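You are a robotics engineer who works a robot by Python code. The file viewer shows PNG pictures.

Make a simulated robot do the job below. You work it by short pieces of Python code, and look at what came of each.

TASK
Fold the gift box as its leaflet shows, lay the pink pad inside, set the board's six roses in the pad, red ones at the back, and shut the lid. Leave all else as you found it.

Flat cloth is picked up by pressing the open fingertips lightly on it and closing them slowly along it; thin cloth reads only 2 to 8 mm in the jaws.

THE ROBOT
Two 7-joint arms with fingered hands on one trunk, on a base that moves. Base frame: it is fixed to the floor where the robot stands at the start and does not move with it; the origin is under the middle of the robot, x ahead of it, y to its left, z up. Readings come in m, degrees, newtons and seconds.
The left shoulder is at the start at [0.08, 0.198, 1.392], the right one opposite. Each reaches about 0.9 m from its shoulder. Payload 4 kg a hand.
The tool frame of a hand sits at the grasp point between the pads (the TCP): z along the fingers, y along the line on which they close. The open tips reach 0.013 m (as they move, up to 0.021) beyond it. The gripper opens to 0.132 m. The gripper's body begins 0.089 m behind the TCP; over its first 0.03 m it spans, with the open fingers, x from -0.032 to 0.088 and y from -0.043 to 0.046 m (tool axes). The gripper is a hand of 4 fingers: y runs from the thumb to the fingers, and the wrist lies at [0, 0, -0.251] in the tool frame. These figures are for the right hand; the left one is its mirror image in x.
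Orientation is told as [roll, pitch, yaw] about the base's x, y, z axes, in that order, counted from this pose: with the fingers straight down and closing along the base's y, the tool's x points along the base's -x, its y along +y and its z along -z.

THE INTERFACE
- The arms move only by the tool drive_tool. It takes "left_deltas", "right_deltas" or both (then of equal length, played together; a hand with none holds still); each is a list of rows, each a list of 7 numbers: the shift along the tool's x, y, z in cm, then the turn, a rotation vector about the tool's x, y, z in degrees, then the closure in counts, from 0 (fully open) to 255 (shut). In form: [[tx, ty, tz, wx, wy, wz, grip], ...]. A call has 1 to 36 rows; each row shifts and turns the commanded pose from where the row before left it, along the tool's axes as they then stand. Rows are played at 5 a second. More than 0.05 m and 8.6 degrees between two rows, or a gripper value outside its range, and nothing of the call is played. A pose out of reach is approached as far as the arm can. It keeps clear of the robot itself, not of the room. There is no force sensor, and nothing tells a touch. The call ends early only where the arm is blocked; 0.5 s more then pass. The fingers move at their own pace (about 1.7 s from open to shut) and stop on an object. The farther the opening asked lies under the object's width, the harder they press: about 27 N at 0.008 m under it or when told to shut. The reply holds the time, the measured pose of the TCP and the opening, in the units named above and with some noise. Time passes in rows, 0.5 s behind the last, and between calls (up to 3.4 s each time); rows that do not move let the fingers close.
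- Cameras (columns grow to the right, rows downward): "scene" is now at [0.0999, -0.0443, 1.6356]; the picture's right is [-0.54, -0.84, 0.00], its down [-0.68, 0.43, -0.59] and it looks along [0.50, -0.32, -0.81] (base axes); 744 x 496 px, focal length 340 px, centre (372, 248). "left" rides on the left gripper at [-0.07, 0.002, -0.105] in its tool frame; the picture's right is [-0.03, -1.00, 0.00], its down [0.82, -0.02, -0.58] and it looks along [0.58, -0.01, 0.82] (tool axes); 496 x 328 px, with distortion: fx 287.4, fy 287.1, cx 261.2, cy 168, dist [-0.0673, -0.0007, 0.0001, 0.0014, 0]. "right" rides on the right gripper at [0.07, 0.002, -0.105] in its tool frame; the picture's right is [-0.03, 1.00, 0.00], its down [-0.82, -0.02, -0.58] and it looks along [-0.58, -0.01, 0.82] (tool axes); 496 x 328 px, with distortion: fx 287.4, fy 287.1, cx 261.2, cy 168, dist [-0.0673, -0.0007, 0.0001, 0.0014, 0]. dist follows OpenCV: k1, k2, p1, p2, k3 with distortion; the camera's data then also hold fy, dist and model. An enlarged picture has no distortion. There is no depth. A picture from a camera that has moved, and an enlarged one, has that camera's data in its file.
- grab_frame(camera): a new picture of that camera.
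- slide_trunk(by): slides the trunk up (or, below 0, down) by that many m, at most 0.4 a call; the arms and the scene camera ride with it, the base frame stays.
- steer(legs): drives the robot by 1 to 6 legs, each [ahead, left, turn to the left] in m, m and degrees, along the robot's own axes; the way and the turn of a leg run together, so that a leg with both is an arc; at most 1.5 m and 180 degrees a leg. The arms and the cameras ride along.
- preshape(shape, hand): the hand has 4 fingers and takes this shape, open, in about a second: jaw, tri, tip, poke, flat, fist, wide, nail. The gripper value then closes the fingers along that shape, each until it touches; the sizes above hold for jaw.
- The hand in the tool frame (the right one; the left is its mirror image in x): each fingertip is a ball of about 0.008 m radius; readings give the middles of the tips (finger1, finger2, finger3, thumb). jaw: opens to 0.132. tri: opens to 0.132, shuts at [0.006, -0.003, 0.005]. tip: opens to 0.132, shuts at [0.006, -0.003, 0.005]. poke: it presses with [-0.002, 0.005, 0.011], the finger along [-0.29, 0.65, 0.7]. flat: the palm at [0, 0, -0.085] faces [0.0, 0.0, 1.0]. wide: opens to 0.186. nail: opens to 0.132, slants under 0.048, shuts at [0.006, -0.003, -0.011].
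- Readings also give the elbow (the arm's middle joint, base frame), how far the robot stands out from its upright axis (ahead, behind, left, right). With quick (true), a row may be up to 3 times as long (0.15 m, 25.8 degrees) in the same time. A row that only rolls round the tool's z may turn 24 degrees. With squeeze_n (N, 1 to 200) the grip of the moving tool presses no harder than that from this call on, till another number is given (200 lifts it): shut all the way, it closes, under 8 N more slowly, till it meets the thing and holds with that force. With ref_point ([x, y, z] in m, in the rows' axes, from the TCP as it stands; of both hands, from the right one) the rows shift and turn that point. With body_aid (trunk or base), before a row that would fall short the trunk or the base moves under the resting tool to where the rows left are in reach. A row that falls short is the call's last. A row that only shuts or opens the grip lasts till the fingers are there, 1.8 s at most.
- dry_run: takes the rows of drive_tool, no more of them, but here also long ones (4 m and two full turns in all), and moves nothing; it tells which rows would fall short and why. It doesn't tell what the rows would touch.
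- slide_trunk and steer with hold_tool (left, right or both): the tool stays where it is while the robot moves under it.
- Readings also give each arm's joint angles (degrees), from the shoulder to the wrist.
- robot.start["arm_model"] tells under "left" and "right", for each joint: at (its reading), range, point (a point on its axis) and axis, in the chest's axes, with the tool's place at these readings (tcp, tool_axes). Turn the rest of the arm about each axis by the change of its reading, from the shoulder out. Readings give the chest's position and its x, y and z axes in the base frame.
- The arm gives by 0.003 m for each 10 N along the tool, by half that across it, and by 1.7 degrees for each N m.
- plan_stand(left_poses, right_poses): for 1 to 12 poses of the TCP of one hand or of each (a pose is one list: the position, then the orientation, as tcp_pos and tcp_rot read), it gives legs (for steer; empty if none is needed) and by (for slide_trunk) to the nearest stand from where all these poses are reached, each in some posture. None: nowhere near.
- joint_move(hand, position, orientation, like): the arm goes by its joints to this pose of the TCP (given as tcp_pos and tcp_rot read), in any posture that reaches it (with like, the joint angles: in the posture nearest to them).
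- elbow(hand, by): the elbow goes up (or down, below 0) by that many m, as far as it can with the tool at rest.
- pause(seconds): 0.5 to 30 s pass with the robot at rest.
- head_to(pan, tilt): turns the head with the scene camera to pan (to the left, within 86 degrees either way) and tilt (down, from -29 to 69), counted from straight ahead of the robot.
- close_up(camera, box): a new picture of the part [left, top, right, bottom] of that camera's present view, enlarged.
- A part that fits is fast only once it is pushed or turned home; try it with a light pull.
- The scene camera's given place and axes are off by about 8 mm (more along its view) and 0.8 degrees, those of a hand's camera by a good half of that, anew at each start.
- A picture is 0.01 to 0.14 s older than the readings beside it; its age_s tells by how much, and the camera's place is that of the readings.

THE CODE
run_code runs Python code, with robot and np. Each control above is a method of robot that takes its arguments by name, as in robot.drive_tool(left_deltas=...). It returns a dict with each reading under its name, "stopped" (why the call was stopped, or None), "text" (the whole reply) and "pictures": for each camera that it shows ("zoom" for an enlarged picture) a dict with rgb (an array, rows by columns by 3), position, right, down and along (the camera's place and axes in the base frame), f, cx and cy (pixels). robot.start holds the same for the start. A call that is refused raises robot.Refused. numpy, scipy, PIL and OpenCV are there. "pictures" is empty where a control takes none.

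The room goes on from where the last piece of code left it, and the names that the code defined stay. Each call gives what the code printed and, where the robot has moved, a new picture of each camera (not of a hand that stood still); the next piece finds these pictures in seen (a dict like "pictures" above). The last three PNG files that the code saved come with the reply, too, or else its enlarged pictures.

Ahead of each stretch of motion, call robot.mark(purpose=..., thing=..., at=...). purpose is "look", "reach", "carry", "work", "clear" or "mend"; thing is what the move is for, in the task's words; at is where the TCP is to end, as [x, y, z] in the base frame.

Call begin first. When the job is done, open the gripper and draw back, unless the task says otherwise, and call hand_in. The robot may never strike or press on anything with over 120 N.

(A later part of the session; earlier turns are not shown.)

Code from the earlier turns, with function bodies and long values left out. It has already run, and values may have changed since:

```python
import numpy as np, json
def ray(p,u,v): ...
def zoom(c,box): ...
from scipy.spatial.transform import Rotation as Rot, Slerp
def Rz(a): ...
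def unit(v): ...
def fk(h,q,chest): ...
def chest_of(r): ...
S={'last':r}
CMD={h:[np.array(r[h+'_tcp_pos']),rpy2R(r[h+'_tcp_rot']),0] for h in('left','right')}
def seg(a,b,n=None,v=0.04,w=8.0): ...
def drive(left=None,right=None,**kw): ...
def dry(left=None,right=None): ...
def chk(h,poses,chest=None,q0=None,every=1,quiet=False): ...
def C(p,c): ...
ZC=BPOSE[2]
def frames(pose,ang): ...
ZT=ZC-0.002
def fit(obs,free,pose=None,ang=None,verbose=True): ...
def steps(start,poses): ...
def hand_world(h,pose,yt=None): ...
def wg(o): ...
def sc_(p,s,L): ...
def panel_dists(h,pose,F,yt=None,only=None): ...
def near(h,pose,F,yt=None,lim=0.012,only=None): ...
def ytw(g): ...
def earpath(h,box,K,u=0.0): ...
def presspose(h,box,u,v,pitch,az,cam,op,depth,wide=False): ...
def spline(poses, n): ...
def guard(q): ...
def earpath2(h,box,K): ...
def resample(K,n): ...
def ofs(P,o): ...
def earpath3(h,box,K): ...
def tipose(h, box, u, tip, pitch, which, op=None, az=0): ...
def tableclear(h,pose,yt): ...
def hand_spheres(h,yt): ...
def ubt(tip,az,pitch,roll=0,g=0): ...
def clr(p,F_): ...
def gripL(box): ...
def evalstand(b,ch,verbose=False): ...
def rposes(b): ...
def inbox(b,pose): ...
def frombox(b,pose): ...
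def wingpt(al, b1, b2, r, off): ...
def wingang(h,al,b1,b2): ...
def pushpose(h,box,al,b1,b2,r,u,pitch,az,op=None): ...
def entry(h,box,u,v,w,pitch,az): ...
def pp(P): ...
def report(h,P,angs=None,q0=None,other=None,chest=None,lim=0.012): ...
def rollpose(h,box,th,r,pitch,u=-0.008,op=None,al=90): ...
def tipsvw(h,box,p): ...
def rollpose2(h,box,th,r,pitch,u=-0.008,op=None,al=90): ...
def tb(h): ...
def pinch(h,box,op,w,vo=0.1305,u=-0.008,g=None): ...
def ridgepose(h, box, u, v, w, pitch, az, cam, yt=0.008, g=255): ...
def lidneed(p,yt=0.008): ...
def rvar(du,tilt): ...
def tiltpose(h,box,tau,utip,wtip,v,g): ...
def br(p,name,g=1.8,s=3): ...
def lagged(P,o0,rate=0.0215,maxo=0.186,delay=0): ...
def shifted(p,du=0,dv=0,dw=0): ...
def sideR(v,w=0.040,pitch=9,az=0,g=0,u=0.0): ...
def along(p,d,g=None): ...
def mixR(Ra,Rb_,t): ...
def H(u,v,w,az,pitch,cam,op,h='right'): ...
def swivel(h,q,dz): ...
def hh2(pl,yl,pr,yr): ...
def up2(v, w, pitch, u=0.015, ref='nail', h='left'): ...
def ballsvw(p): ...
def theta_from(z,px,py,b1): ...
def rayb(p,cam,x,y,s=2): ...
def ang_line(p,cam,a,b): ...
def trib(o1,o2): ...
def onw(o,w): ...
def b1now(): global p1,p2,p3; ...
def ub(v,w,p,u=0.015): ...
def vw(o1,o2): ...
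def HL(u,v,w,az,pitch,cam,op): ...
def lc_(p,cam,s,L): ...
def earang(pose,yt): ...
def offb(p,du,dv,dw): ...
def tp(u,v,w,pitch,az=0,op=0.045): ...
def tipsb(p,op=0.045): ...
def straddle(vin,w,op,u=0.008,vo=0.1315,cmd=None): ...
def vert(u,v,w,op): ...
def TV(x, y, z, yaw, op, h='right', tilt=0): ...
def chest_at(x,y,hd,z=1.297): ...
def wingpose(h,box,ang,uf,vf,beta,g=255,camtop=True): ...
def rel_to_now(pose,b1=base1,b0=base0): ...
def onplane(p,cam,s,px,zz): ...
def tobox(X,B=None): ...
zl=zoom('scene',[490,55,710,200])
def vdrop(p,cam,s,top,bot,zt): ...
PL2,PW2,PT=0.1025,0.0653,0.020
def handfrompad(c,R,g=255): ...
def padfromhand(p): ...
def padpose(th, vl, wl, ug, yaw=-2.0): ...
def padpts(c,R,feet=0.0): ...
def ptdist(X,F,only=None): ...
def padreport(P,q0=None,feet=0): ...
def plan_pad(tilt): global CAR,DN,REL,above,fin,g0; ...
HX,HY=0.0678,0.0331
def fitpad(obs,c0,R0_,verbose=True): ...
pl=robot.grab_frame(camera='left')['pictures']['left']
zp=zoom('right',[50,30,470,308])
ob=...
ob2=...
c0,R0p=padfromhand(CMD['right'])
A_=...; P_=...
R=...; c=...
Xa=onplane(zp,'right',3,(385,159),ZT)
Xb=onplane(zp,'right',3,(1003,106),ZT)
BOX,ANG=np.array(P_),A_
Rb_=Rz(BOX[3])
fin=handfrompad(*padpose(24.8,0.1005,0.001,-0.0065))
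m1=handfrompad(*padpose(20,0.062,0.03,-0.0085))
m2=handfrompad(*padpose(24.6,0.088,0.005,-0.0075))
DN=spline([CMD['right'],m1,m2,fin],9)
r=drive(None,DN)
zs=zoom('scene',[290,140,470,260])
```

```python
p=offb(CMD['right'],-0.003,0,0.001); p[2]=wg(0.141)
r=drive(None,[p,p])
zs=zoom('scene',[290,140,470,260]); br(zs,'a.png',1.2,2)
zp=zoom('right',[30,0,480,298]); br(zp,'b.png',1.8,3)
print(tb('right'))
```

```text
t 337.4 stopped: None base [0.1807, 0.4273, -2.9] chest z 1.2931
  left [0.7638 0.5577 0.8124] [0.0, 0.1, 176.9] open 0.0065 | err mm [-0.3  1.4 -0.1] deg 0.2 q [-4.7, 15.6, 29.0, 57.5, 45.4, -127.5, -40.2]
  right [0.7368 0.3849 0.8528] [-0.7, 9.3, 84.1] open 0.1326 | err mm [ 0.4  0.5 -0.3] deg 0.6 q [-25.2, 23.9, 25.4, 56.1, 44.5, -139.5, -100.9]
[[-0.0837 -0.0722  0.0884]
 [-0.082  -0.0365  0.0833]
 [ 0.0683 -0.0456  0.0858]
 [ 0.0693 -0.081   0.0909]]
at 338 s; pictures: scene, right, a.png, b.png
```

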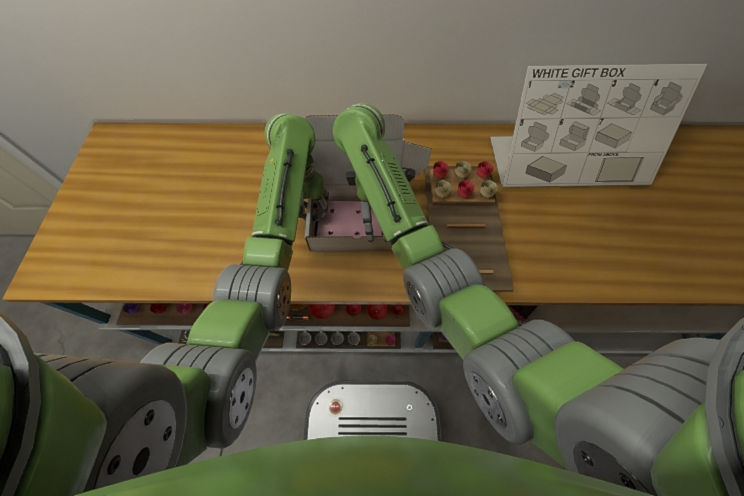

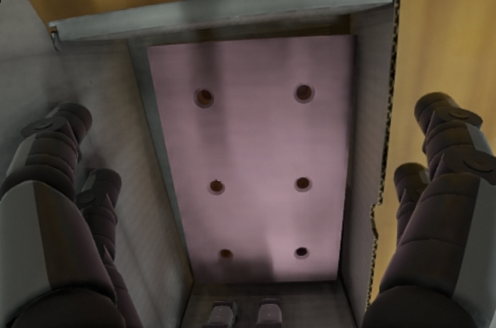

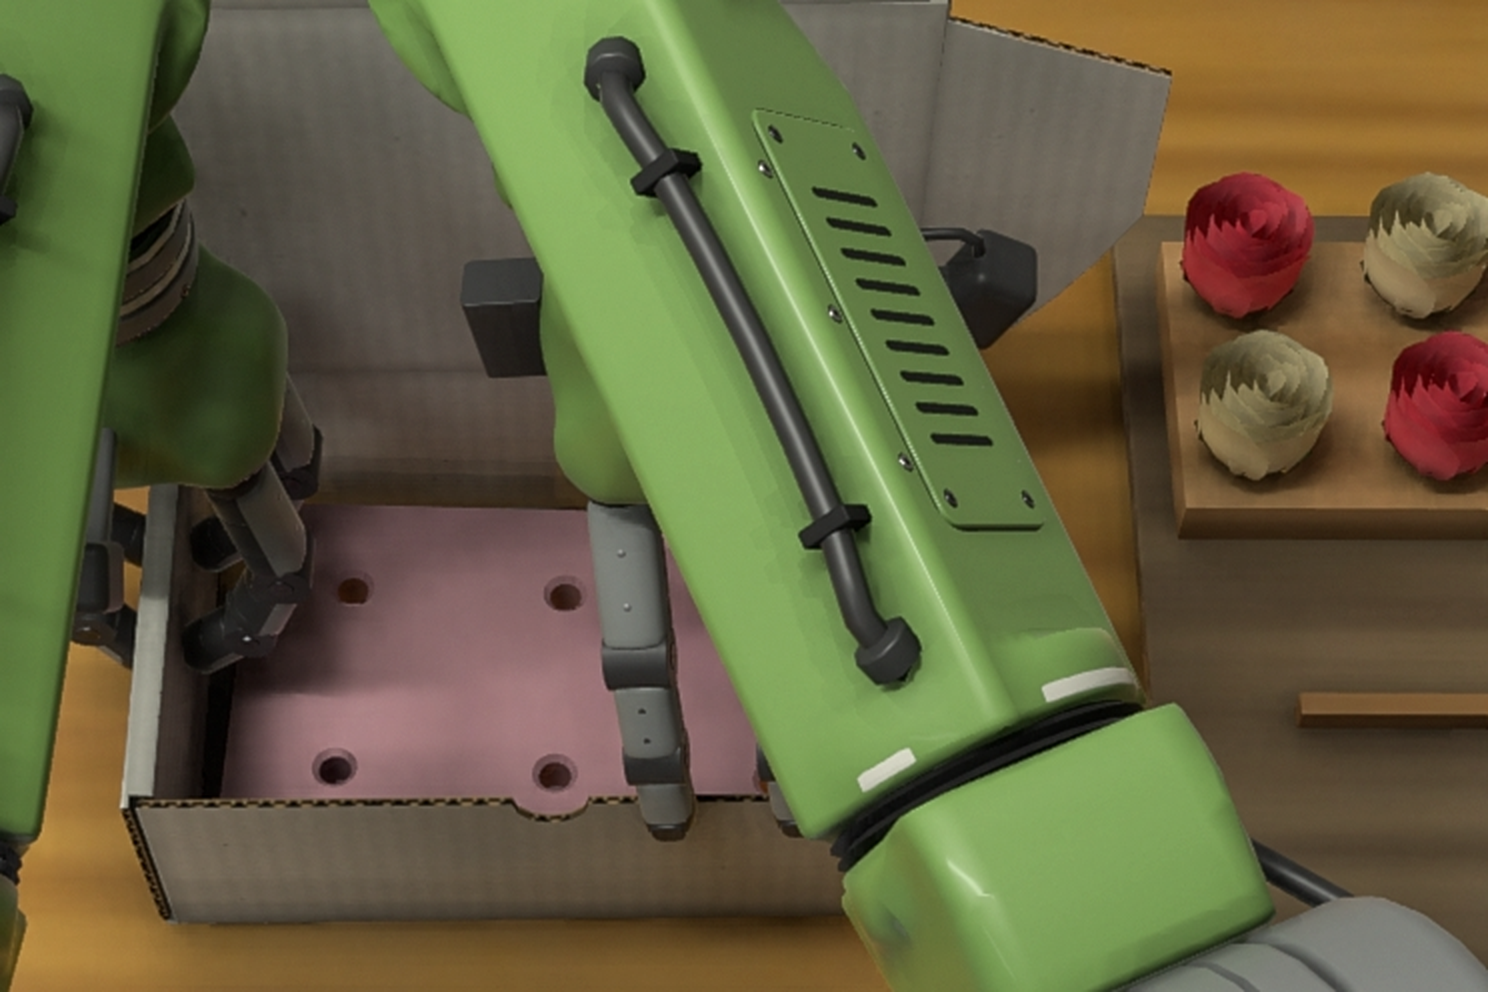

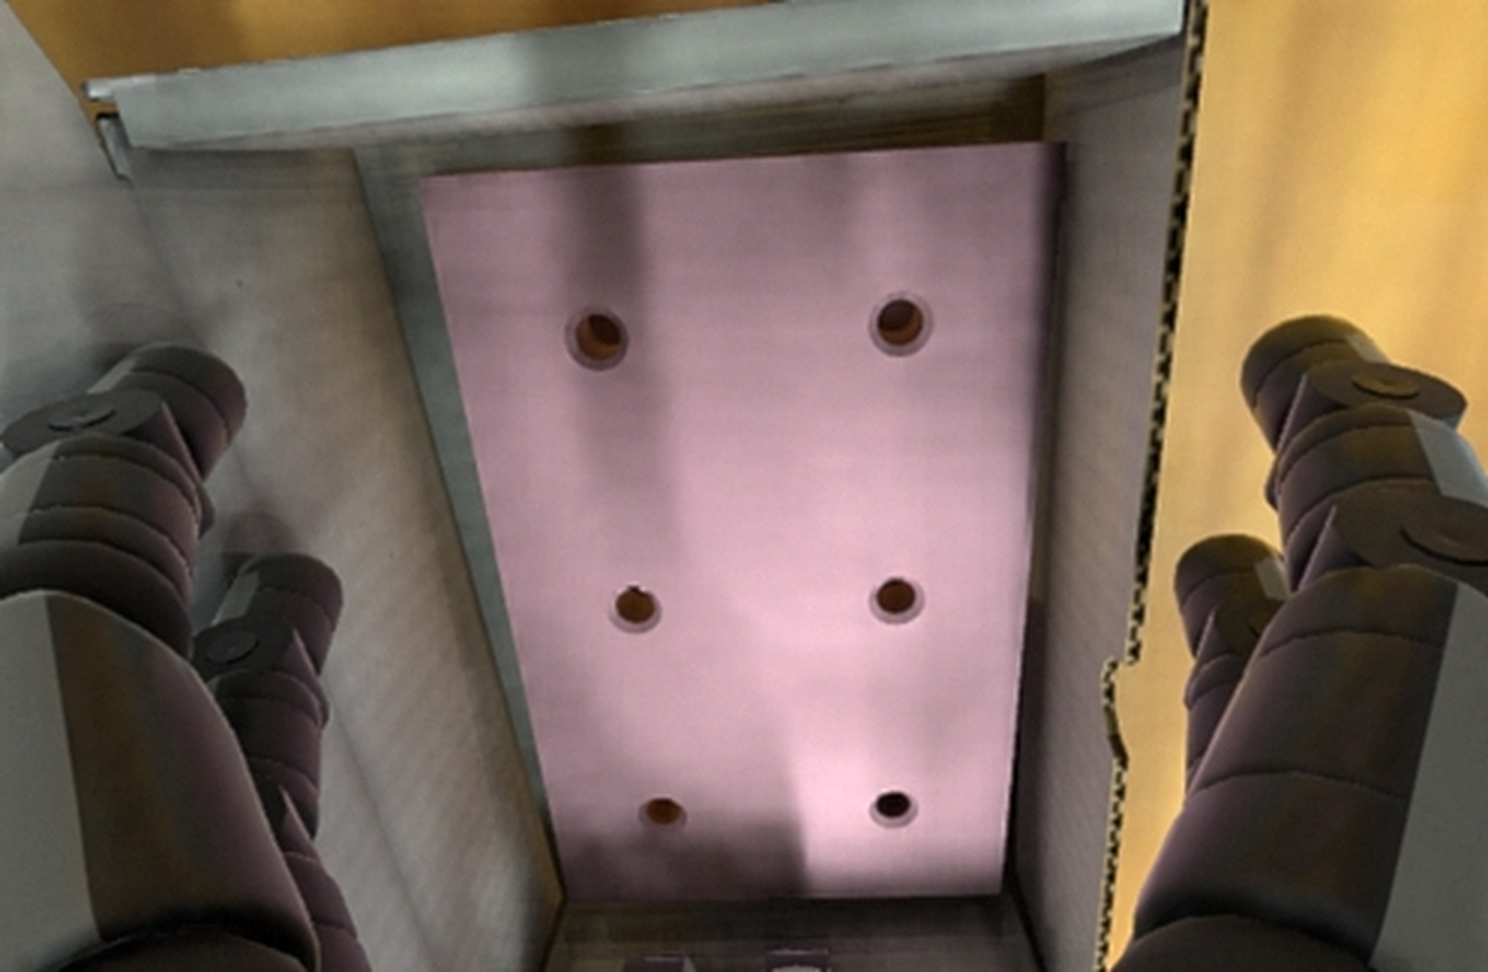

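```python
ob=[(zp,'right',3,px,L) for px,L in[((1066,142),(-PL2,PW2,0)),((418,178),(-PL2,-PW2,0)),((1001,893),(PL2,PW2,0)),((565,899),(PL2,-PW2,0)),((901,324),(-HX,HY,0)),((597,339),(-HX,-HY,0)),((896,600),(0,HY,0)),((636,609),(0,-HY,0)),((892,809),(HX,HY,0)),((661,816),(HX,-HY,0))]]
ob2=[(zs,'scene',2,px,L) for px,L in[((335,766),(HX,HY,0)),((355,589),(HX,-HY,0)),((554,772),(0,HY,0)),((565,593),(0,-HY,0))]]
c0=BOX[:3]+np.array([0,0,0.02]); R0p=Rb_@Rz(90)
for o_ in (ob,ob+ob2):
    c,R=fitpad(o_,c0,R0p); print(np.round(tobox(c),4),np.round(Rot.from_matrix(Rb_.T@R).as_euler('xyz',degrees=True),2))
c,R=fitpad(ob,c0,R0p); zt=c[2]
for n,px,zz in[('pad FR',(1066,142),zt),('pad BR',(418,178),zt),('pad FL',(1001,893),zt),('pad BL',(565,899),zt),('floor back',(354,152),zt-PT),('floor back2',(480,630),zt-PT),('floor FR',(1044,73),zt-PT),('floor R',(700,115),zt-PT),('front rim',(1186,40),zt-PT+0.073),('front rim',(1100,900),zt-PT+0.073)]:
    print(n,np.round(tobox(onplane(zp,'right',3,px,zz)),4))
```

```text
res [0.3 0.6 0.9 1.5 0.5 0.1 0.1 0.6 0.3 0.8]
[-0.0058 -0.0013  0.018 ] [ 0.5  -0.3  87.99]
res [0.5 0.8 1.5 1.2 0.7 0.5 0.6 1.  0.3 0.6 1.2 0.4 1.4 1.2]
[-0.0055 -0.0014  0.0188] [ 0.82 -0.09 87.96]
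res [0.3 0.6 0.9 1.5 0.5 0.1 0.1 0.6 0.3 0.8]
pad FR [-0.0744 -0.1013  0.018 ]
pad BR [ 0.0554 -0.1055  0.018 ]
pad FL [-0.0686  0.1042  0.018 ]
pad BL [0.0639 0.0975 0.018 ]
floor back [ 0.076  -0.1115 -0.002 ]
floor back2 [ 0.0768  0.0123 -0.002 ]
floor FR [-0.0748 -0.1142 -0.002 ]
floor R [-0.0012 -0.1123 -0.002 ]
front rim [-0.0742 -0.1147  0.071 ]
front rim [-0.0763  0.0482  0.071 ]
at 338 s; pictures: none, as the robot has not moved
```

```python
padc=tobox(c); padyaw=-2.0
def vR(u,v,w,yaw,op): 
    p=TV(0,0,0,BOX[3]+90+yaw,wg(op)); p[0]=BOX[:3]+Rb_@np.array([u,v,w]); return p
t0=vR(-0.0075,-0.05,0.0295,-2,0.022); t1=vR(0.0012,-0.0495,0.0295,0,0.022)
k=vR(-0.0085,-0.055,0.091,-2,0.022)
P=seg(CMD['right'],k,2); P=[(p[0],p[1],k[2]) for p in P]+[vR(-0.008,-0.053,w,-2,0.022) for w in(0.086,0.072,0.055,0.041,0.033)]+[t0]+seg(t0,t1,3)
steps(CMD['right'],P); o=chk('right',P,quiet=True); print([(round(x[1]*1000,1),round(guard(x[0]),2)) for x in o])
robot.mark(purpose='work',thing='pink pad',at=[float(x) for x in t1[0]])
r=drive(None,P)
print(tb('right'))
zs=zoom('scene',[290,140,470,260]); br(zs,'a.png',1.2,2)
pr=robot.grab_frame(camera='right')['pictures']['right']; br(pr,'b.png',1.8,3)
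```

```text
max step cm 1.7 deg 4.6
[(np.float64(0.0), np.float64(0.15)), (np.float64(0.0), np.float64(0.13)), (np.float64(0.0), np.float64(0.13)), (np.float64(0.0), np.float64(0.14)), (np.float64(0.0), np.float64(0.14)), (np.float64(0.0), np.float64(0.14)), (np.float64(0.0), np.float64(0.14)), (np.float64(0.0), np.float64(0.15)), (np.float64(0.0), np.float64(0.15)), (np.float64(0.0), np.float64(0.16)), (np.float64(0.0), np.float64(0.16))]
t 340.4 stopped: None base [0.1807, 0.4273, -2.9] chest z 1.2926
  left [0.7638 0.558  0.8117] [0.1, 0.2, 177.1] open 0.0063 | err mm [-0.3  1.7 -0.8] deg 0.2 q [-4.7, 15.9, 28.7, 57.3, 45.1, -127.0, -40.3]
  right [0.7466 0.3949 0.795 ] [0.1, 0.3, 87.4] open 0.0257 | err mm [0.2 1.8 3.6] deg 0.4 q [-21.6, 26.1, 16.6, 54.8, 41.0, -120.7, -117.3]
[[-0.0227 -0.0655  0.0293]
 [-0.0142 -0.0297  0.0298]
 [ 0.0138 -0.0303  0.0305]
 [ 0.0155 -0.0661  0.0303]]
at 340 s; pictures: scene, right, a.png, b.png
```

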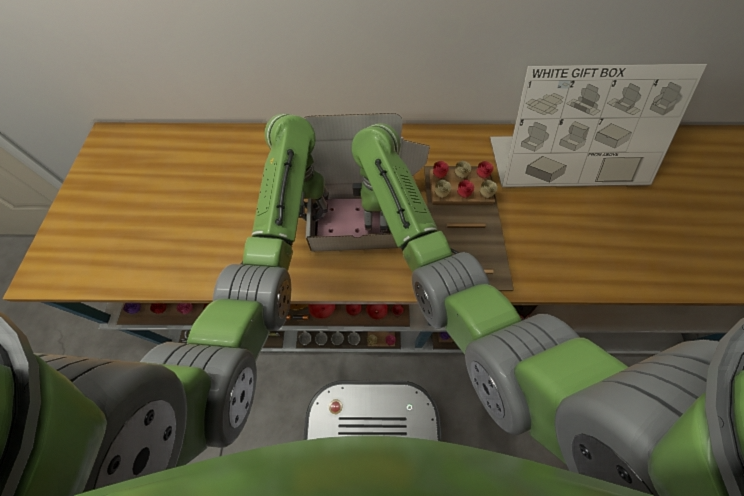

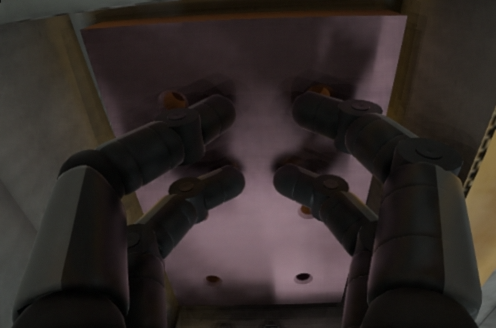

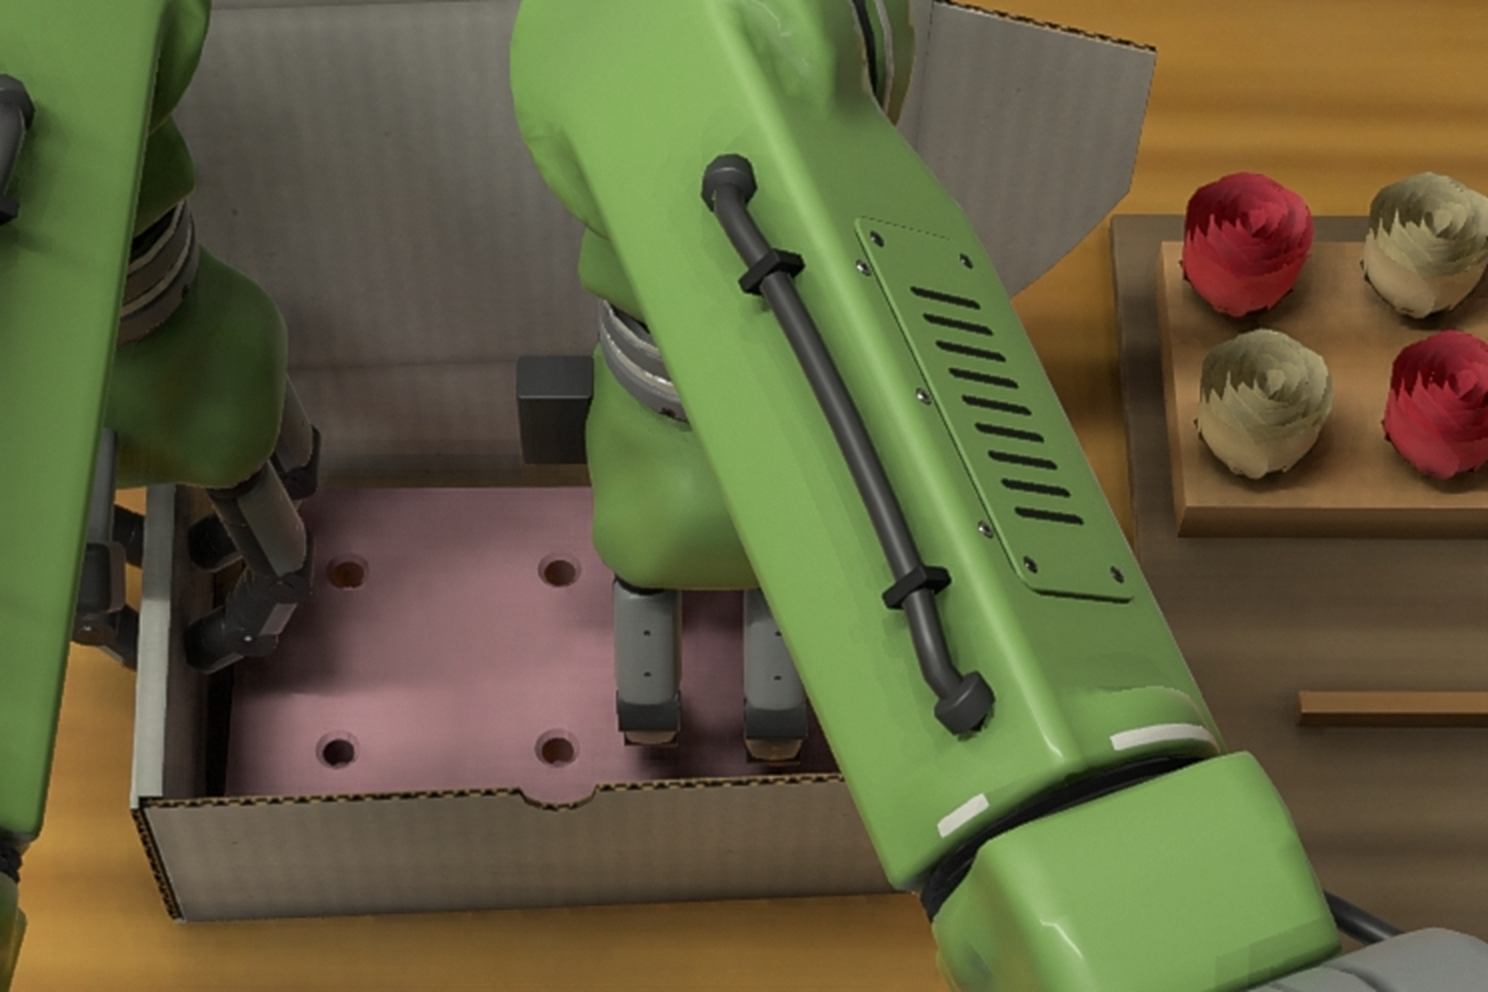

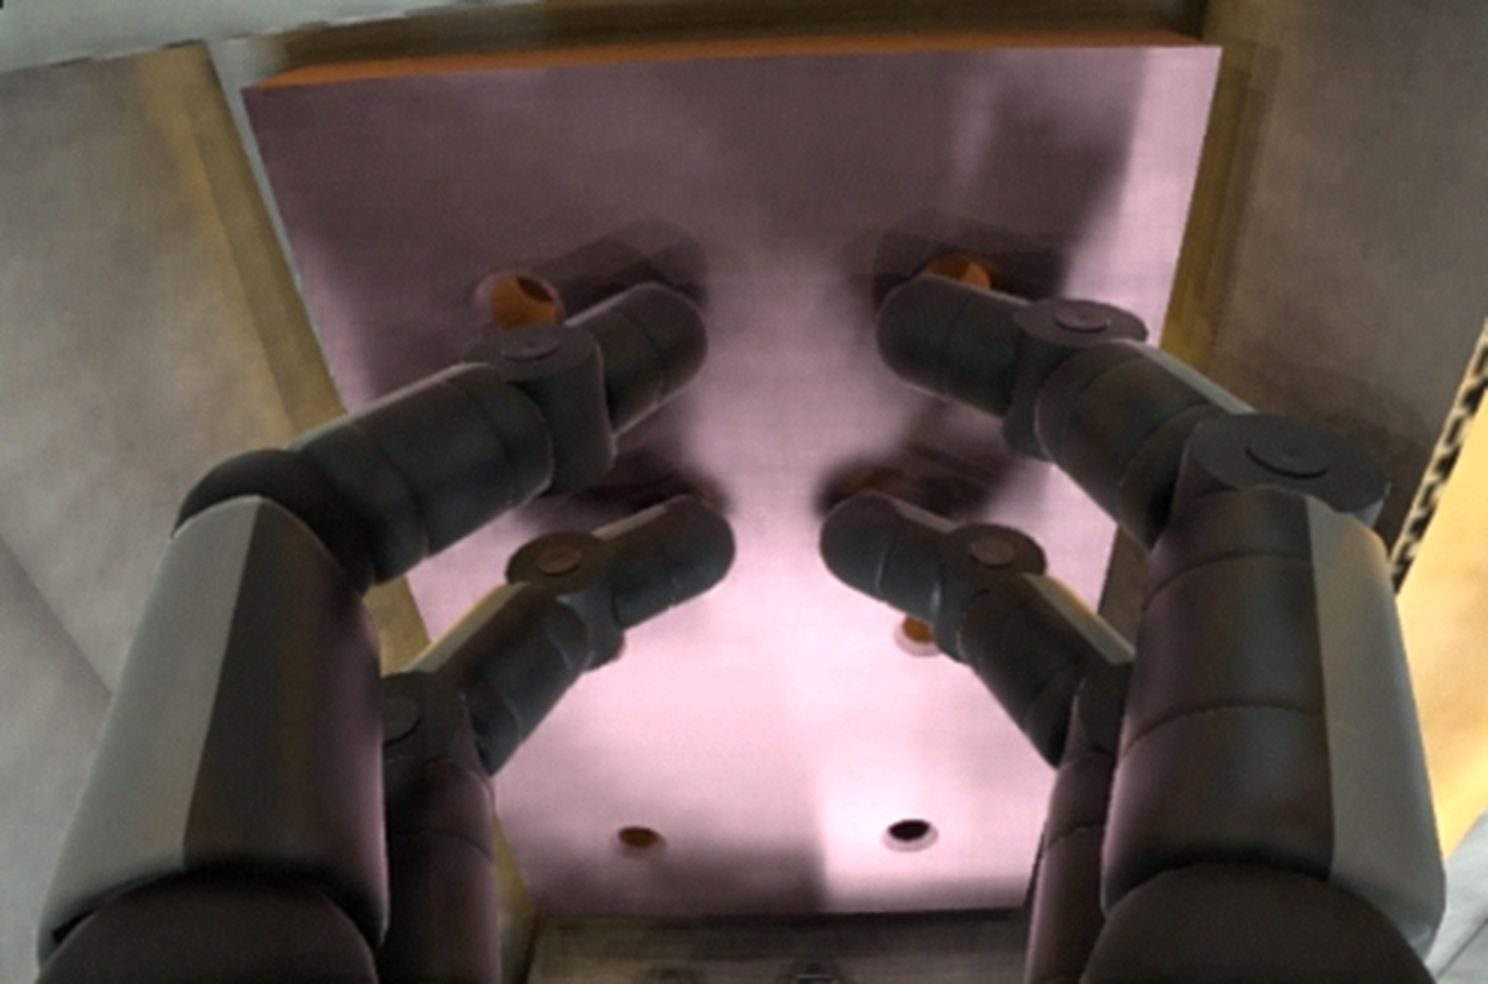

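```python
ob=[(pr,'right',3,px,L) for px,L in[((1221,46),(-PL2,PW2,0)),((243,90),(-PL2,-PW2,0)),((520,302),(-HX,-HY,0)),((912,834),(HX,HY,0)),((639,841),(HX,-HY,0)),((535,918),(PL2,-PW2,0))]]
ob2=[(zs,'scene',2,px,L) for px,L in[((337,750),(HX,HY,0)),((347,571),(HX,-HY,0)),((556,747),(0,HY,0)),((559,570),(0,-HY,0))]]
P_,A_=fit(sc_(zs,2,[((178,919),'base',(-0.0775,0.121)),((880,891),'base',(-0.0775,-0.121),(-0.0775,0.121)),((147,805),'front',(-0.149,0.1175)),((835,777),'front',(-0.149,-0.1175),(-0.149,0.1175)),((521,793),'front',(-0.149,0.011)),((596,790),'front',(-0.149,-0.011)),((1155,48),'wingR',(0.2695,-0.173))]),['x','y','yaw','front','lid'],BOX,ANG)
for o_ in (ob,ob+ob2):
    c,R=fitpad(o_,c0,R0p); print(np.round(tobox(c,P_),4),np.round(Rot.from_matrix(Rz(P_[3]).T@R).as_euler('xyz',degrees=True),2))
c,R=fitpad(ob,c0,R0p); zt=c[2]
for n,px,zz in[('pad FR',(1221,46),zt),('pad BR',(243,90),zt),('floor back',(207,45),zt-PT),('floor back2',(320,345),zt-PT),('floor FR',(1200,15),zt-PT),('front rim',(1484,335),zt-PT+0.073),('front rim',(1400,580),zt-PT+0.073)]:
    print(n,np.round(tobox(onplane(pr,'right',3,px,zz),P_),4))
print(r['left_fingertips'])
```

```text
{'x': np.float64(751.7), 'y': np.float64(442.3), 'yaw': np.float64(0.1), 'front': np.float64(88.4), 'lid': np.float64(-1.4)} res mm [-0.8 -0.1 -0.3 -0.3  0.4  0.4  0.1 -0.5  0.6 -0.3  0.5 -0. ]
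res [0.6 1.  1.4 0.4 0.3 0.5]
[-0.0011  0.0001  0.018 ] [-0.17 -0.6  87.7 ]
res [0.5 0.8 1.5 0.9 0.5 0.4 0.2 0.1 0.8 0.3]
[-0.0008  0.0002  0.0182] [ 0.31 -0.62 87.76]
res [0.6 1.  1.4 0.4 0.3 0.5]
pad FR [-0.0701 -0.0993  0.018 ]
pad BR [ 0.0599 -0.1041  0.018 ]
floor back [ 0.0751 -0.109  -0.002 ]
floor back2 [ 0.075  -0.0583 -0.002 ]
floor FR [-0.0753 -0.1009 -0.002 ]
front rim [-0.0755 -0.0818  0.071 ]
front rim [-0.0774 -0.0524  0.071 ]
[[-0.0182, 0.0077, 0.0054], [0.0187, 0.0071, 0.0051], [0.0177, -0.0138, 0.0043], [-0.0193, -0.0108, 0.0047]]
at 340 s; pictures: none, as the robot has not moved
```

```python
BOX,ANG=np.array(P_),A_; Rb_=Rz(BOX[3])
zr=zoom('scene',[405,140,529,222]); br(zr,'a.png',1.3,2)
print(zr['position'])
```

```text
[0.2826 0.4238 1.5257]
at 340 s; pictures: a.png
```

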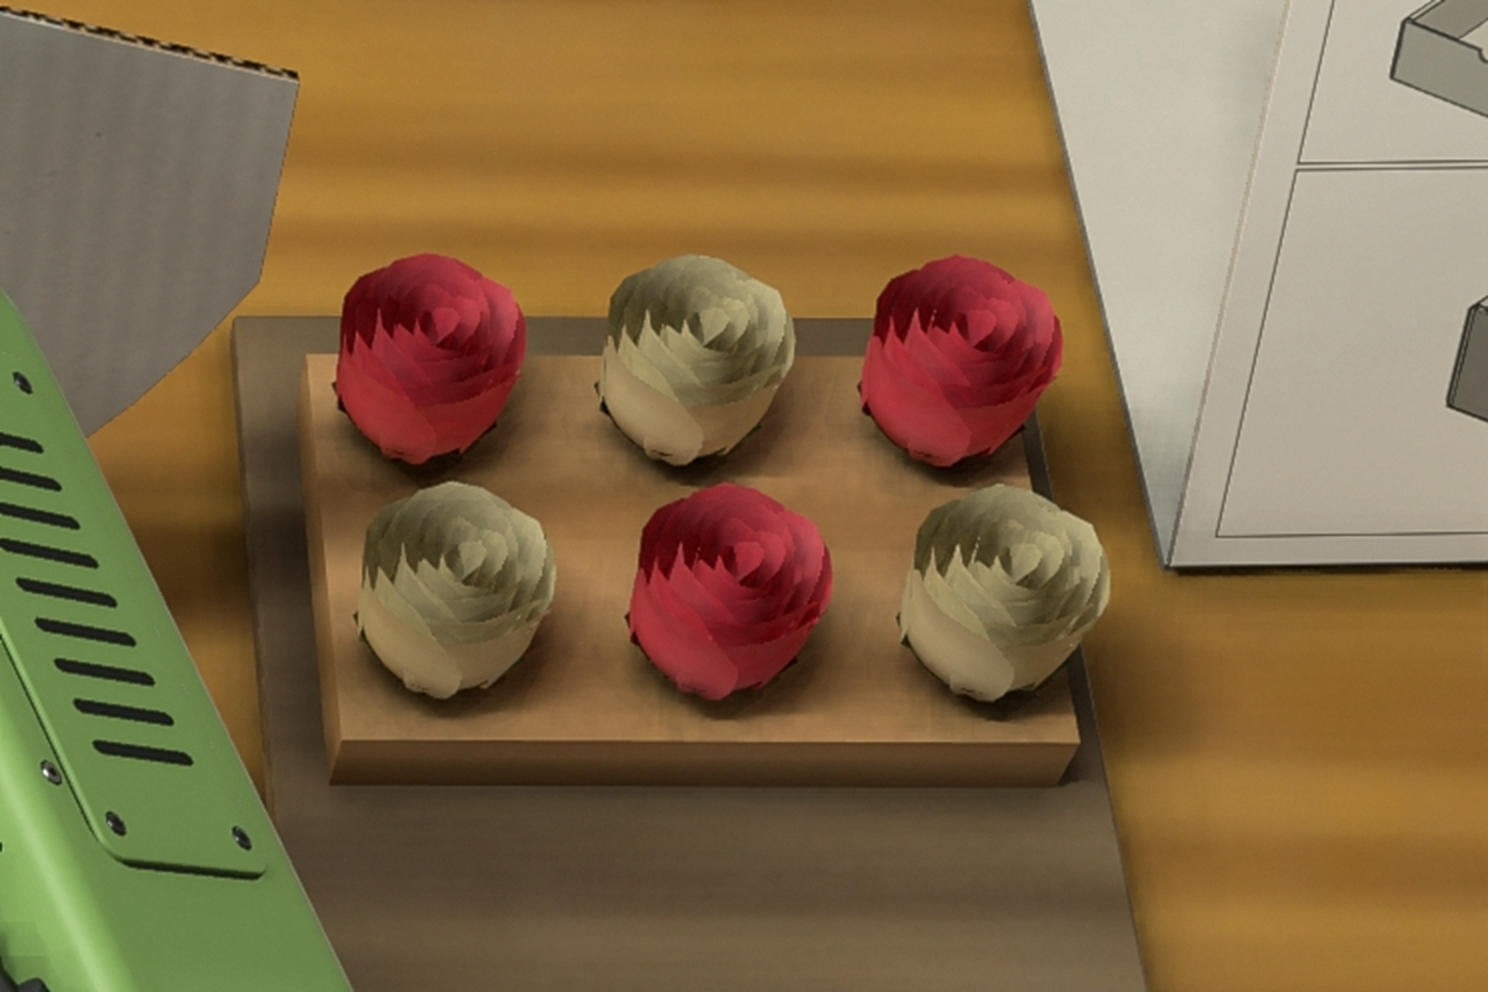

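```python
zb=0.785
cor={n:onplane(zr,'scene',2,px,zb) for n,px in{'NL':(341,740),'NR':(1079,743),'FL':(306,354)}.items()}
print(cor, np.linalg.norm(cor['NL']-cor['NR']),np.linalg.norm(cor['NL']-cor['FL']))
print(vdrop(zr,'scene',2,(341,740),(329,784),zb))
cb=(cor['NR']+cor['FL'])/2; print('centre',cb)
buds={'BL':(440,322),'BM':(710,323),'BR':(977,324),'FL':(467,558),'FM':(747,559),'FR':(1023,560)}
for zz in(0.82,0.825,0.83,0.835):
    X={n:onplane(zr,'scene',2,px,zz) for n,px in buds.items()}; print(zz,np.mean(list(X.values()),0),np.linalg.norm(X['BL']-X['BR'])/2,np.linalg.norm(X['BM']-X['FM']))
for n,(a,b) in {'FM':((630,590),(831,590)),'FL':((360,590),(555,590))}.items():
    print(n,np.linalg.norm(onplane(zr,'scene',2,a,0.815)-onplane(zr,'scene',2,b,0.815)))
for n,px in{'FM top':(727,483),'FM bot':(718,699),'FM mid':(730,590)}.items(): print(n,[np.round(onplane(zr,'scene',2,px,zz),4) for zz in(0.80,0.81,0.82,0.83)])
```

```text
{'NL': array([0.796 , 0.2388, 0.785 ]), 'NR': array([0.7877, 0.0752, 0.785 ]), 'FL': array([0.9051, 0.233 , 0.785 ])} 0.1637966022518358 0.10919713579960948
(array([0.796 , 0.2388, 0.785 ]), array([0.796 , 0.2388, 0.7678]))
centre [0.8464 0.1541 0.785 ]
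0.82 [0.8479 0.1522 0.82  ] 0.06020333650542827 0.06552199470887968
0.825 [0.844  0.1541 0.825 ] 0.059782234282232075 0.06506369024866661
0.83 [0.84  0.156 0.83 ] 0.05936113205903587 0.0646053857884533
0.835 [0.836  0.1579 0.835 ] 0.05894002983583967 0.06414708132824
FM 0.043743733868897475
FL 0.04243917343766133
FM top [array([0.8514, 0.1467, 0.8   ]), array([0.8436, 0.1505, 0.81  ]), array([0.8359, 0.1543, 0.82  ]), array([0.8281, 0.1581, 0.83  ])]
FM bot [array([0.7927, 0.1587, 0.8   ]), array([0.7858, 0.1624, 0.81  ]), array([0.7788, 0.166 , 0.82  ]), array([0.7719, 0.1697, 0.83  ])]
FM mid [array([0.8218, 0.1511, 0.8   ]), array([0.8145, 0.1548, 0.81  ]), array([0.8071, 0.1586, 0.82  ]), array([0.7998, 0.1623, 0.83  ])]
at 340 s; pictures: none, as the robot has not moved
```

```python
Rblk=Rz(-2.9); CB=np.array([0.8464,0.1541,0.785])
ROSE={n:CB+Rblk@np.array([sx*0.0325,sy*0.060,0]) for n,(sx,sy) in{'BL':(1,1),'BM':(1,0),'BR':(1,-1),'FL':(-1,1),'FM':(-1,0),'FR':(-1,-1)}.items()}
padc,padR=c.copy(),Rz(np.degrees(np.arctan2(R[1,0],R[0,0]))); padc[2]=ZC+0.020
def holes(): return {n:padc+padR@np.array([sv_*HX,-su*HY,0]) for n,(su,sv_) in{'BL':(1,1),'BM':(1,0),'BR':(1,-1),'FL':(-1,1),'FM':(-1,0),'FR':(-1,-1)}.items()}
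HOLE=holes(); print({k:np.round(tobox(v),3) for k,v in HOLE.items()})
def rosedist(X,rr,base):
    d=X-base; rho=np.hypot(d[:,0],d[:,1])-0.0215; dz=d[:,2]-0.039
    return float((np.where((rho>0)&(dz>0),np.hypot(rho,dz),np.maximum(rho,dz))-rr).min())
def grip(base,psi,tu,tv,hg=0.025,g=255):
    # psi: yaw of the hand (0: camera toward the robot); wrist leans by tu toward -x and tv toward +y (world)
    R=TV(0,0,0,psi,0)[1]; zz=-unit(np.array([-np.tan(np.radians(tu)),np.tan(np.radians(tv)),1])); ax=np.cross([0,0,-1],zz)
    R=Rot.from_rotvec(ax/max(np.linalg.norm(ax),1e-9)*np.arccos(-zz[2])).as_matrix()@R
    return [base+np.array([0,0,hg])-0.0045*zz,R,g]
def moved(p,a,b,dy): return [b+Rz(dy)@(p[0]-a),Rz(dy)@p[1],p[2]]
F=frames(BOX,ANG); WALLS=['front','back','lid','tuck','wingR','wingL','inL','inR','topL','topR']
def clear_pick(p,others,yt=0.0285):
    X,rr,_=hand_world('right',p,yt); return min([rosedist(X,rr,ROSE[o]) for o in others]+[panel_dists('right',p,F,yt,['wingR'])['wingR'][0],0.03])
def clear_place(p,others,yt=0.027):
    X,rr,_=hand_world('right',p,yt); d={k:v[0] for k,v in panel_dists('right',p,F,yt,WALLS).items()}
    d.update({'rose'+o:rosedist(X,rr,HOLE[o]) for o in others}); k=min(d,key=d.get); return d[k],k
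for hn in HOLE:
    res=[]
    for psi in(0,90):
        for tu in(0,5,10,15,20):
            for tv in(-20,-15,-10,-5,0,5,10,15,20):
                p=grip(HOLE[hn],psi+BOX[3],tu,tv,0.027); res.append((round(clear_place(p,[o for o in HOLE if o!=hn])[0]*1000,1),psi,tu,tv,clear_place(p,[])[1],round(clear_place(p,[])[0]*1000,1)))
    res.sort(reverse=True); print(hn,res[:4],'| tu>=15',[x for x in res if x[2]>=15][:2])
```

```text
{'BL': array([0.035, 0.067, 0.02 ]), 'BM': array([ 0.032, -0.001,  0.02 ]), 'BR': array([ 0.029, -0.069,  0.02 ]), 'FL': array([-0.031,  0.069,  0.02 ]), 'FM': array([-0.034,  0.001,  0.02 ]), 'FR': array([-0.037, -0.066,  0.02 ])}
BL [(2.4, 0, 15, -10, 'inL', np.float64(3.7)), (2.3, 0, 20, -10, 'inL', np.float64(3.3)), (2.2, 0, 10, -10, 'inL', np.float64(3.9)), (np.float64(1.9), 0, 5, -5, 'inL', np.float64(1.9))] | tu>=15 [(2.4, 0, 15, -10, 'inL', np.float64(3.7)), (2.3, 0, 20, -10, 'inL', np.float64(3.3))]
BM [(6.6, 0, 20, 0, 'back', np.float64(17.3)), (6.3, 0, 15, 0, 'back', np.float64(16.8)), (6.2, 0, 10, 0, 'back', np.float64(16.5)), (6.2, 0, 5, 0, 'lid', np.float64(8.0))] | tu>=15 [(6.6, 0, 20, 0, 'back', np.float64(17.3)), (6.3, 0, 15, 0, 'back', np.float64(16.8))]
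BR [(0.9, 0, 20, 10, 'inR', np.float64(1.1)), (0.7, 0, 15, 10, 'inR', np.float64(1.4)), (0.6, 0, 5, 10, 'inR', np.float64(1.8)), (0.5, 0, 10, 10, 'inR', np.float64(1.6))] | tu>=15 [(0.9, 0, 20, 10, 'inR', np.float64(1.1)), (0.7, 0, 15, 10, 'inR', np.float64(1.4))]
FL [(np.float64(1.4), 0, 5, -10, 'inL', np.float64(1.4)), (np.float64(1.2), 0, 10, -10, 'inL', np.float64(1.2)), (np.float64(1.0), 0, 15, -10, 'inL', np.float64(1.0)), (0.9, 0, 0, -10, 'inL', np.float64(1.7))] | tu>=15 [(np.float64(1.0), 0, 15, -10, 'inL', np.float64(1.0)), (np.float64(0.7), 0, 20, -10, 'inL', np.float64(0.7))]
FM [(6.4, 0, 0, 0, 'front', np.float64(13.8)), (6.3, 0, 15, 0, 'front', np.float64(6.9)), (6.2, 0, 10, 0, 'front', np.float64(9.4)), (6.2, 0, 5, 0, 'front', np.float64(11.9))] | tu>=15 [(6.3, 0, 15, 0, 'front', np.float64(6.9)), (4.3, 0, 15, -5, 'front', np.float64(6.2))]
FR [(np.float64(2.3), 0, 5, 5, 'inR', np.float64(2.3)), (np.float64(2.3), 0, 0, 5, 'inR', np.float64(2.3)), (np.float64(1.9), 0, 10, 5, 'inR', np.float64(1.9)), (np.float64(1.1), 0, 15, 5, 'inR', np.float64(1.1))] | tu>=15 [(np.float64(1.1), 0, 15, 5, 'inR', np.float64(1.1)), (0.7, 0, 15, 10, 'front', np.float64(3.0))]
at 340 s; pictures: none, as the robot has not moved
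```

```python
ps=robot.grab_frame(camera='scene')['pictures']['scene']
lf0=onplane(zl,'scene',2,(87,898),ZT+0.001); lf1=onplane(zl,'scene',2,(1090,886),ZT+0.001); print(lf0,lf1,np.linalg.norm(lf0-lf1))
o_,d_=ray(C(zl,'scene'),259/2,83/2); e_=unit(lf1-lf0); lf2=o_+d_*((lf0-o_)@e_)/(d_@e_); 
o_,d_=ray(C(zl,'scene'),1469/2,69/2); lf3=o_+d_*((lf1-o_)@e_)/(d_@e_); print(lf2,lf3)
LEAF=np.array([lf0+(lf1-lf0)*a+(lf2-lf0)*b for a in np.linspace(0,0.3,16) for b in np.linspace(0,1,40)])
import itertools
names=list(ROSE); GR=[]
PK={n:[] for n in names}; PLc={n:{} for n in names}
ch=chest_of(S['last']); sh=fk('right',S['last']['right_joint angles'],ch)[2][1]; print('shoulder',sh)
for psi in(0,90):
  for tu in(10,15,20):
    for tv in(-15,-10,0,10,15):
        GR.append((psi,tu,tv))
for gi,(psi,tu,tv) in enumerate(GR):
    for n in names:
        p=grip(ROSE[n],psi-2.9,tu,tv,0.026); X,rr,_=hand_world('right',p,0.028)
        d={o:rosedist(X,rr,ROSE[o]) for o in names if o!=n}
        fix=min(panel_dists('right',p,F,0.028,['wingR'])['wingR'][0]-0.003,(np.linalg.norm(X[:,None]-LEAF[None],axis=2)-rr[:,None]).min()-0.008)
        reach=np.linalg.norm(p[0]-0.251*p[1][:,2]-sh)
        PK[n].append((fix if reach<0.612 else -1,d,reach))
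        for dy in((0,) if psi==0 else (-90,0)):
            q=moved(p,ROSE[n],HOLE[n],dy+3); X,rr,_=hand_world('right',q,0.027)
            PLc[n][gi,dy]=(min(v[0] for v in panel_dists('right',q,F,0.027,WALLS).values()),{o:rosedist(X,rr,HOLE[o]) for o in names if o!=n})
red=['BL','BR','FM']; cream=['FL','FR','BM']
from functools import lru_cache
@lru_cache(None)
def bestmove(n,h,left,placed):
    b=(-9,None)
    for (gi,dy),(fx,dd) in PLc[h].items():
        f0,d0,_=PK[n][gi]; s=min([f0,fx,0.007]+[d0[o] for o in left]+[dd[o] for o in placed])-abs(dy)*0.00001-abs(GR[gi][2])*0.00002-(0.0005 if GR[gi][0] else 0)
        if s>b[0]: b=(s,(GR[gi],dy))
    return b
@lru_cache(None)
def solve(left,placed):
    if not left: return (1,0,())
    best=(-9,0,())
    for n in left:
        for h in names:
            if h in placed or (h[0]=='B')!=(n in red): continue
            l2=tuple(x for x in left if x!=n); s,g=bestmove(n,h,l2,placed); m,t,seq=solve(l2,tuple(sorted(placed+(h,))))
            cand=(round(min(s,m),4),t+s,((n,h,g,round(s*1000,1)),)+seq)
            if cand[:2]>best[:2]: best=cand
    return best
for x in solve(tuple(names),())[2]: print(x)
```

```text
[0.8528 0.0319 0.7609] [ 0.8401 -0.3889  0.7609] 0.4209706274300625
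[1.006  0.0273 1.0192] [ 0.9921 -0.3935  1.0212]
shoulder [0.2512 0.2303 1.2931]
('FR', 'FL', ((0, 10, -15), 0), np.float64(3.6))
('BR', 'BR', ((90, 20, 0), 0), 6.5)
('FM', 'BL', ((0, 10, -15), 0), np.float64(6.2))
('BM', 'FR', ((90, 20, 0), -90), 5.6)
('BL', 'BM', ((0, 20, 0), 0), 6.2)
('FL', 'FM', ((0, 15, 0), 0), 5.8)
at 340 s; pictures: none, as the robot has not moved
```

```python
SEQ=[('FR','FL',(0,10,-17),0),('FM','BL',(0,12,-15),0),('BR','BR',(90,20,0),0),('BM','FR',(90,20,0),-90),('BL','BM',(0,20,0),0),('FL','FM',(0,13,0),0)]
left=list(ROSE); placed=[]
for n,h,(psi,tu,tv),dy in SEQ:
    left.remove(n); p=grip(ROSE[n],psi-2.9,tu,tv,0.026); q=moved(p,ROSE[n],HOLE[h],dy+3)
    X,rr,_=hand_world('right',p,0.028)
    print(n,h,'pick %.4f leaf %.3f'%(clear_pick(p,left,0.028),(np.linalg.norm(X[:,None]-LEAF[None],axis=2)-rr[:,None]).min()),'reach %.3f %.3f'%tuple(np.linalg.norm(x[0]-0.251*x[1][:,2]-sh) for x in(p,q)),'place',clear_place(q,placed)); placed.append(h)
OPR=0.040
n,h,(psi,tu,tv),dy=SEQ[0]; gp=grip(ROSE[n],psi-2.9,tu,tv,0.026,wg(OPR)); pre=[gp[0]+np.array([0,0,0.042]),gp[1],gp[2]]
r0=CMD['right']; upz=lambda p,d,g=None:[p[0]+np.array([0,0,d]),p[1],p[2] if g is None else g]
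k1=upz(r0,0.075); k2=[np.array([0.745,0.30,0.885]),mixR(r0[1],pre[1],0.3),wg(0.03)]; k3=[np.array([0.765,0.16,0.875]),mixR(r0[1],pre[1],0.8),wg(0.038)]
a1=upz(r0,0.0025); a2=upz(r0,0.006)
PR=[a1,a2]+spline([a2,k1,k2,k3,pre],None)
l0=CMD['left']; A0=dict(ANG,wingL=0,wingR=0)
WB=20
wl=wingpose('left',BOX,A0,0.26,0.146,WB,wg(0.03)); park=along(wl,-0.065)
l1=[l0[0],l0[1],wg(0.026)]; l2=upz(l1,0.06); l3=[frombox(BOX,(np.array([0.02,0.16,0.21]),np.eye(3),0))[0],mixR(l0[1],park[1],0.65),wg(0.03)]
PL=[l0]*3+[l1]+spline([l1,l2,l3,park],None)
print(len(PR),len(PL)); steps(r0,PR); steps(l0,PL)
m=max(len(PR),len(PL)); PR+=[PR[-1]]*(m-len(PR)); PL+=[PL[-1]]*(m-len(PL))
o=chk('right',PR,quiet=True); ol=chk('left',PL,quiet=True)
for i,(a,b) in enumerate(zip(PR,PL)):
    X,rr,_=hand_world('right',a,ytw(a[2]))
    print(i,np.round(a[0],3),np.round(o[i][0]).astype(int),'e%.1f'%(o[i][1]*1000),{k:v[0] for k,v in near('right',a,F,ytw(a[2]),0.015).items()},'rose %.3f'%min(rosedist(X,rr,x) for x in ROSE.values()),'| L',np.round(ol[i][0]).astype(int),'e%.1f'%(ol[i][1]*1000),{k:v[0] for k,v in near('left',b,F,ytw(b[2]),0.015,['lid','tuck','wingL','topL']).items()},hh2(b,ytw(b[2]),a,ytw(a[2]))[0])
d=dry(PL,PR)
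```

```text
FR FL pick 0.0074 leaf 0.048 reach 0.607 0.536 place (np.float64(0.004929749366828242), 'inL')
FM BL pick 0.0067 leaf 0.088 reach 0.582 0.584 place (np.float64(0.006444080667917296), 'inL')
BR BR pick 0.0193 leaf 0.031 reach 0.605 0.525 place (np.float64(0.008833554752467096), 'lid')
BM FR pick 0.0143 leaf 0.085 reach 0.597 0.570 place (np.float64(0.010036407454306721), 'front')
BL BM pick 0.0101 leaf 0.128 reach 0.595 0.548 place (0.006161769767809404, 'roseBR')
FL FM pick 0.0121 leaf 0.148 reach 0.559 0.517 place (0.005655016535168065, 'roseFR')
18 20
max step cm 4.4 deg 6.6
max step cm 4.0 deg 6.6
0 [0.746 0.393 0.794] [ -21   26   16   55   41 -120 -118] e0.0 {} rose 0.112 | L [  -5   17   28   57   45 -127  -40] e0.0 {'tuck': 9, 'topL': 4} 0.0452
1 [0.746 0.393 0.797] [ -21   26   17   55   42 -121 -118] e0.0 {} rose 0.115 | L [  -5   17   28   57   45 -127  -40] e0.0 {'tuck': 9, 'topL': 4} 0.0448
2 [0.746 0.393 0.841] [ -21   24   24   56   48 -131 -112] e0.0 {} rose 0.136 | L [  -5   17   28   57   45 -127  -40] e0.0 {'tuck': 9, 'topL': 4} 0.0467
3 [0.746 0.393 0.867] [ -21   23   28   56   52 -137 -107] e0.0 {} rose 0.142 | L [  -5   17   28   57   45 -127  -40] e0.0 {'tuck': 9, 'topL': 13} 0.053
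4 [0.746 0.383 0.874] [ -19   21   31   56   55 -139 -101] e0.0 {} rose 0.133 | L [  -5   15   35   56   51 -136  -34] e0.0 {'topL': 10} 0.062
5 [0.746 0.36  0.88 ] [ -16   19   35   56   58 -141  -96] e0.0 {} rose 0.114 | L [  -5   14   41   54   55 -141  -28] e0.0 {} 0.0923
6 [0.745 0.331 0.883] [ -12   16   38   57   61 -142  -92] e0.0 {} rose 0.092 | L [  -4   14   45   50   59 -144  -20] e0.0 {} 0.1355
7 [0.745 0.304 0.885] [  -8   14   40   57   63 -143  -88] e0.0 {} rose 0.076 | L [  -3   14   50   46   62 -147  -12] e0.0 {} 0.1671
8 [0.745 0.283 0.885] [  -5   13   41   56   64 -142  -85] e0.0 {} rose 0.066 | L [  -2   15   54   42   65 -148   -5] e0.0 {'tuck': 15} 0.1934
9 [0.746 0.263 0.884] [  -2   13   42   56   65 -141  -82] e0.0 {} rose 0.060 | L [   0   15   57   38   67 -149    1] e0.0 {'lid': 15, 'wingL': 15} 0.2205
10 [0.748 0.244 0.883] [   1   12   42   56   65 -140  -79] e0.0 {} rose 0.051 | L [   1   15   60   34   69 -150    7] e0.0 {'lid': 12, 'tuck': 14, 'wingL': 13} 0.2485
11 [0.751 0.225 0.882] [   4   13   42   55   65 -138  -76] e0.0 {} rose 0.046 | L [   3   16   62   31   71 -150   13] e0.0 {'wingL': 14} 0.2761
12 [0.755 0.205 0.88 ] [   7   13   42   54   65 -136  -73] e0.0 {} rose 0.045 | L [   4   16   65   27   72 -149   18] e0.0 {'wingL': 15} 0.3035
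13 [0.759 0.185 0.878] [   9   14   41   53   65 -134  -71] e0.0 {} rose 0.040 | L [   5   17   67   24   73 -149   23] e0.0 {} 0.3315
14 [0.764 0.164 0.875] [  12   16   40   51   65 -132  -69] e0.0 {} rose 0.036 | L [   7   18   68   21   74 -148   29] e0.0 {} 0.3586
15 [0.773 0.142 0.872] [  15   19   37   49   64 -128  -68] e0.0 {} rose 0.032 | L [   7   19   69   19   75 -147   34] e0.0 {} 0.3868
16 [0.79  0.119 0.865] [  17   24   32   45   61 -123  -68] e0.0 {} rose 0.021 | L [   8   23   68   16   75 -145   38] e0.0 {} 0.4173
17 [0.81  0.095 0.857] [  19   32   25   40   58 -116  -69] e0.0 {} rose 0.012 | L [   9   27   65   14   74 -143   42] e0.0 {} 0.4487
18 [0.81  0.095 0.857] [  19   32   25   40   58 -116  -69] e0.0 {} rose 0.012 | L [  10   32   61   13   73 -140   46] e0.0 {} 0.4541
19 [0.81  0.095 0.857] [  19   32   25   40   58 -116  -69] e0.0 {} rose 0.012 | L [  10   37   56   11   72 -136   50] e0.0 {} 0.4573
every row is in reach
left fingertips at the last pose, as now bent (base frame): [[0.838, 0.593, 1.008], [0.837, 0.627, 0.995], [0.817, 0.627, 0.997], [0.819, 0.592, 1.008]]
right fingertips at the last pose, as now bent (base frame): [[0.792, 0.121, 0.859], [0.827, 0.11, 0.863], [0.826, 0.084, 0.855], [0.791, 0.084, 0.849]]
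at 340 s; pictures: scene
```

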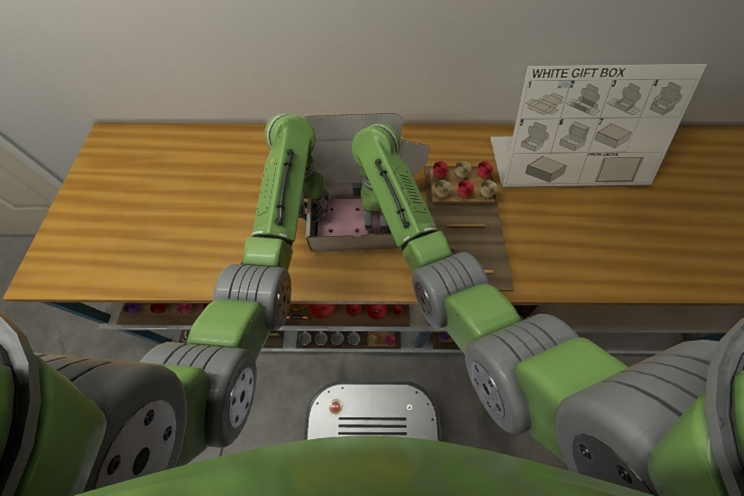

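```python
pre=[gp[0]+np.array([0,0,0.058]),gp[1],gp[2]]
k2=[np.array([0.745,0.30,0.890]),mixR(r0[1],pre[1],0.3),wg(0.03)]; k3=[np.array([0.765,0.16,0.888]),mixR(r0[1],pre[1],0.8),wg(0.038)]
PR=[a1,a2,upz(r0,0.022)]+spline([upz(r0,0.022),k1,k2,k3,pre],17)
PL=[l0]*3+[l1]+spline([l1,l2,l3,park],16)
steps(r0,PR); steps(l0,PL)
robot.mark(purpose='reach',thing='cream rose',at=[float(x) for x in gp[0]])
r=drive(PL,PR)
pr=robot.grab_frame(camera='right')['pictures']['right']; br(pr,'b.png',1.5,3)
zs=zoom('scene',[280,150,430,260]); br(zs,'a.png',1.2,2)
```

```text
max step cm 3.8 deg 6.0
max step cm 4.0 deg 6.6
t 345.5 stopped: None base [0.1807, 0.4273, -2.9] chest z 1.2884
  left [0.831  0.6108 1.0054] [-1.3, -19.9, -89.7] open 0.0272 | err mm [-0.   0.1 -0.5] deg 0.3 q [10.5, 35.9, 58.6, 10.3, 72.7, -137.3, 50.0]
  right [0.8089 0.0952 0.8731] [17.4, -8.9, -4.5] open 0.037 | err mm [-1.3  0.7 -0.1] deg 0.3 q [18.9, 28.6, 31.2, 41.4, 60.6, -120.5, -64.2]
at 346 s; pictures: scene, right, left, b.png, a.png
```

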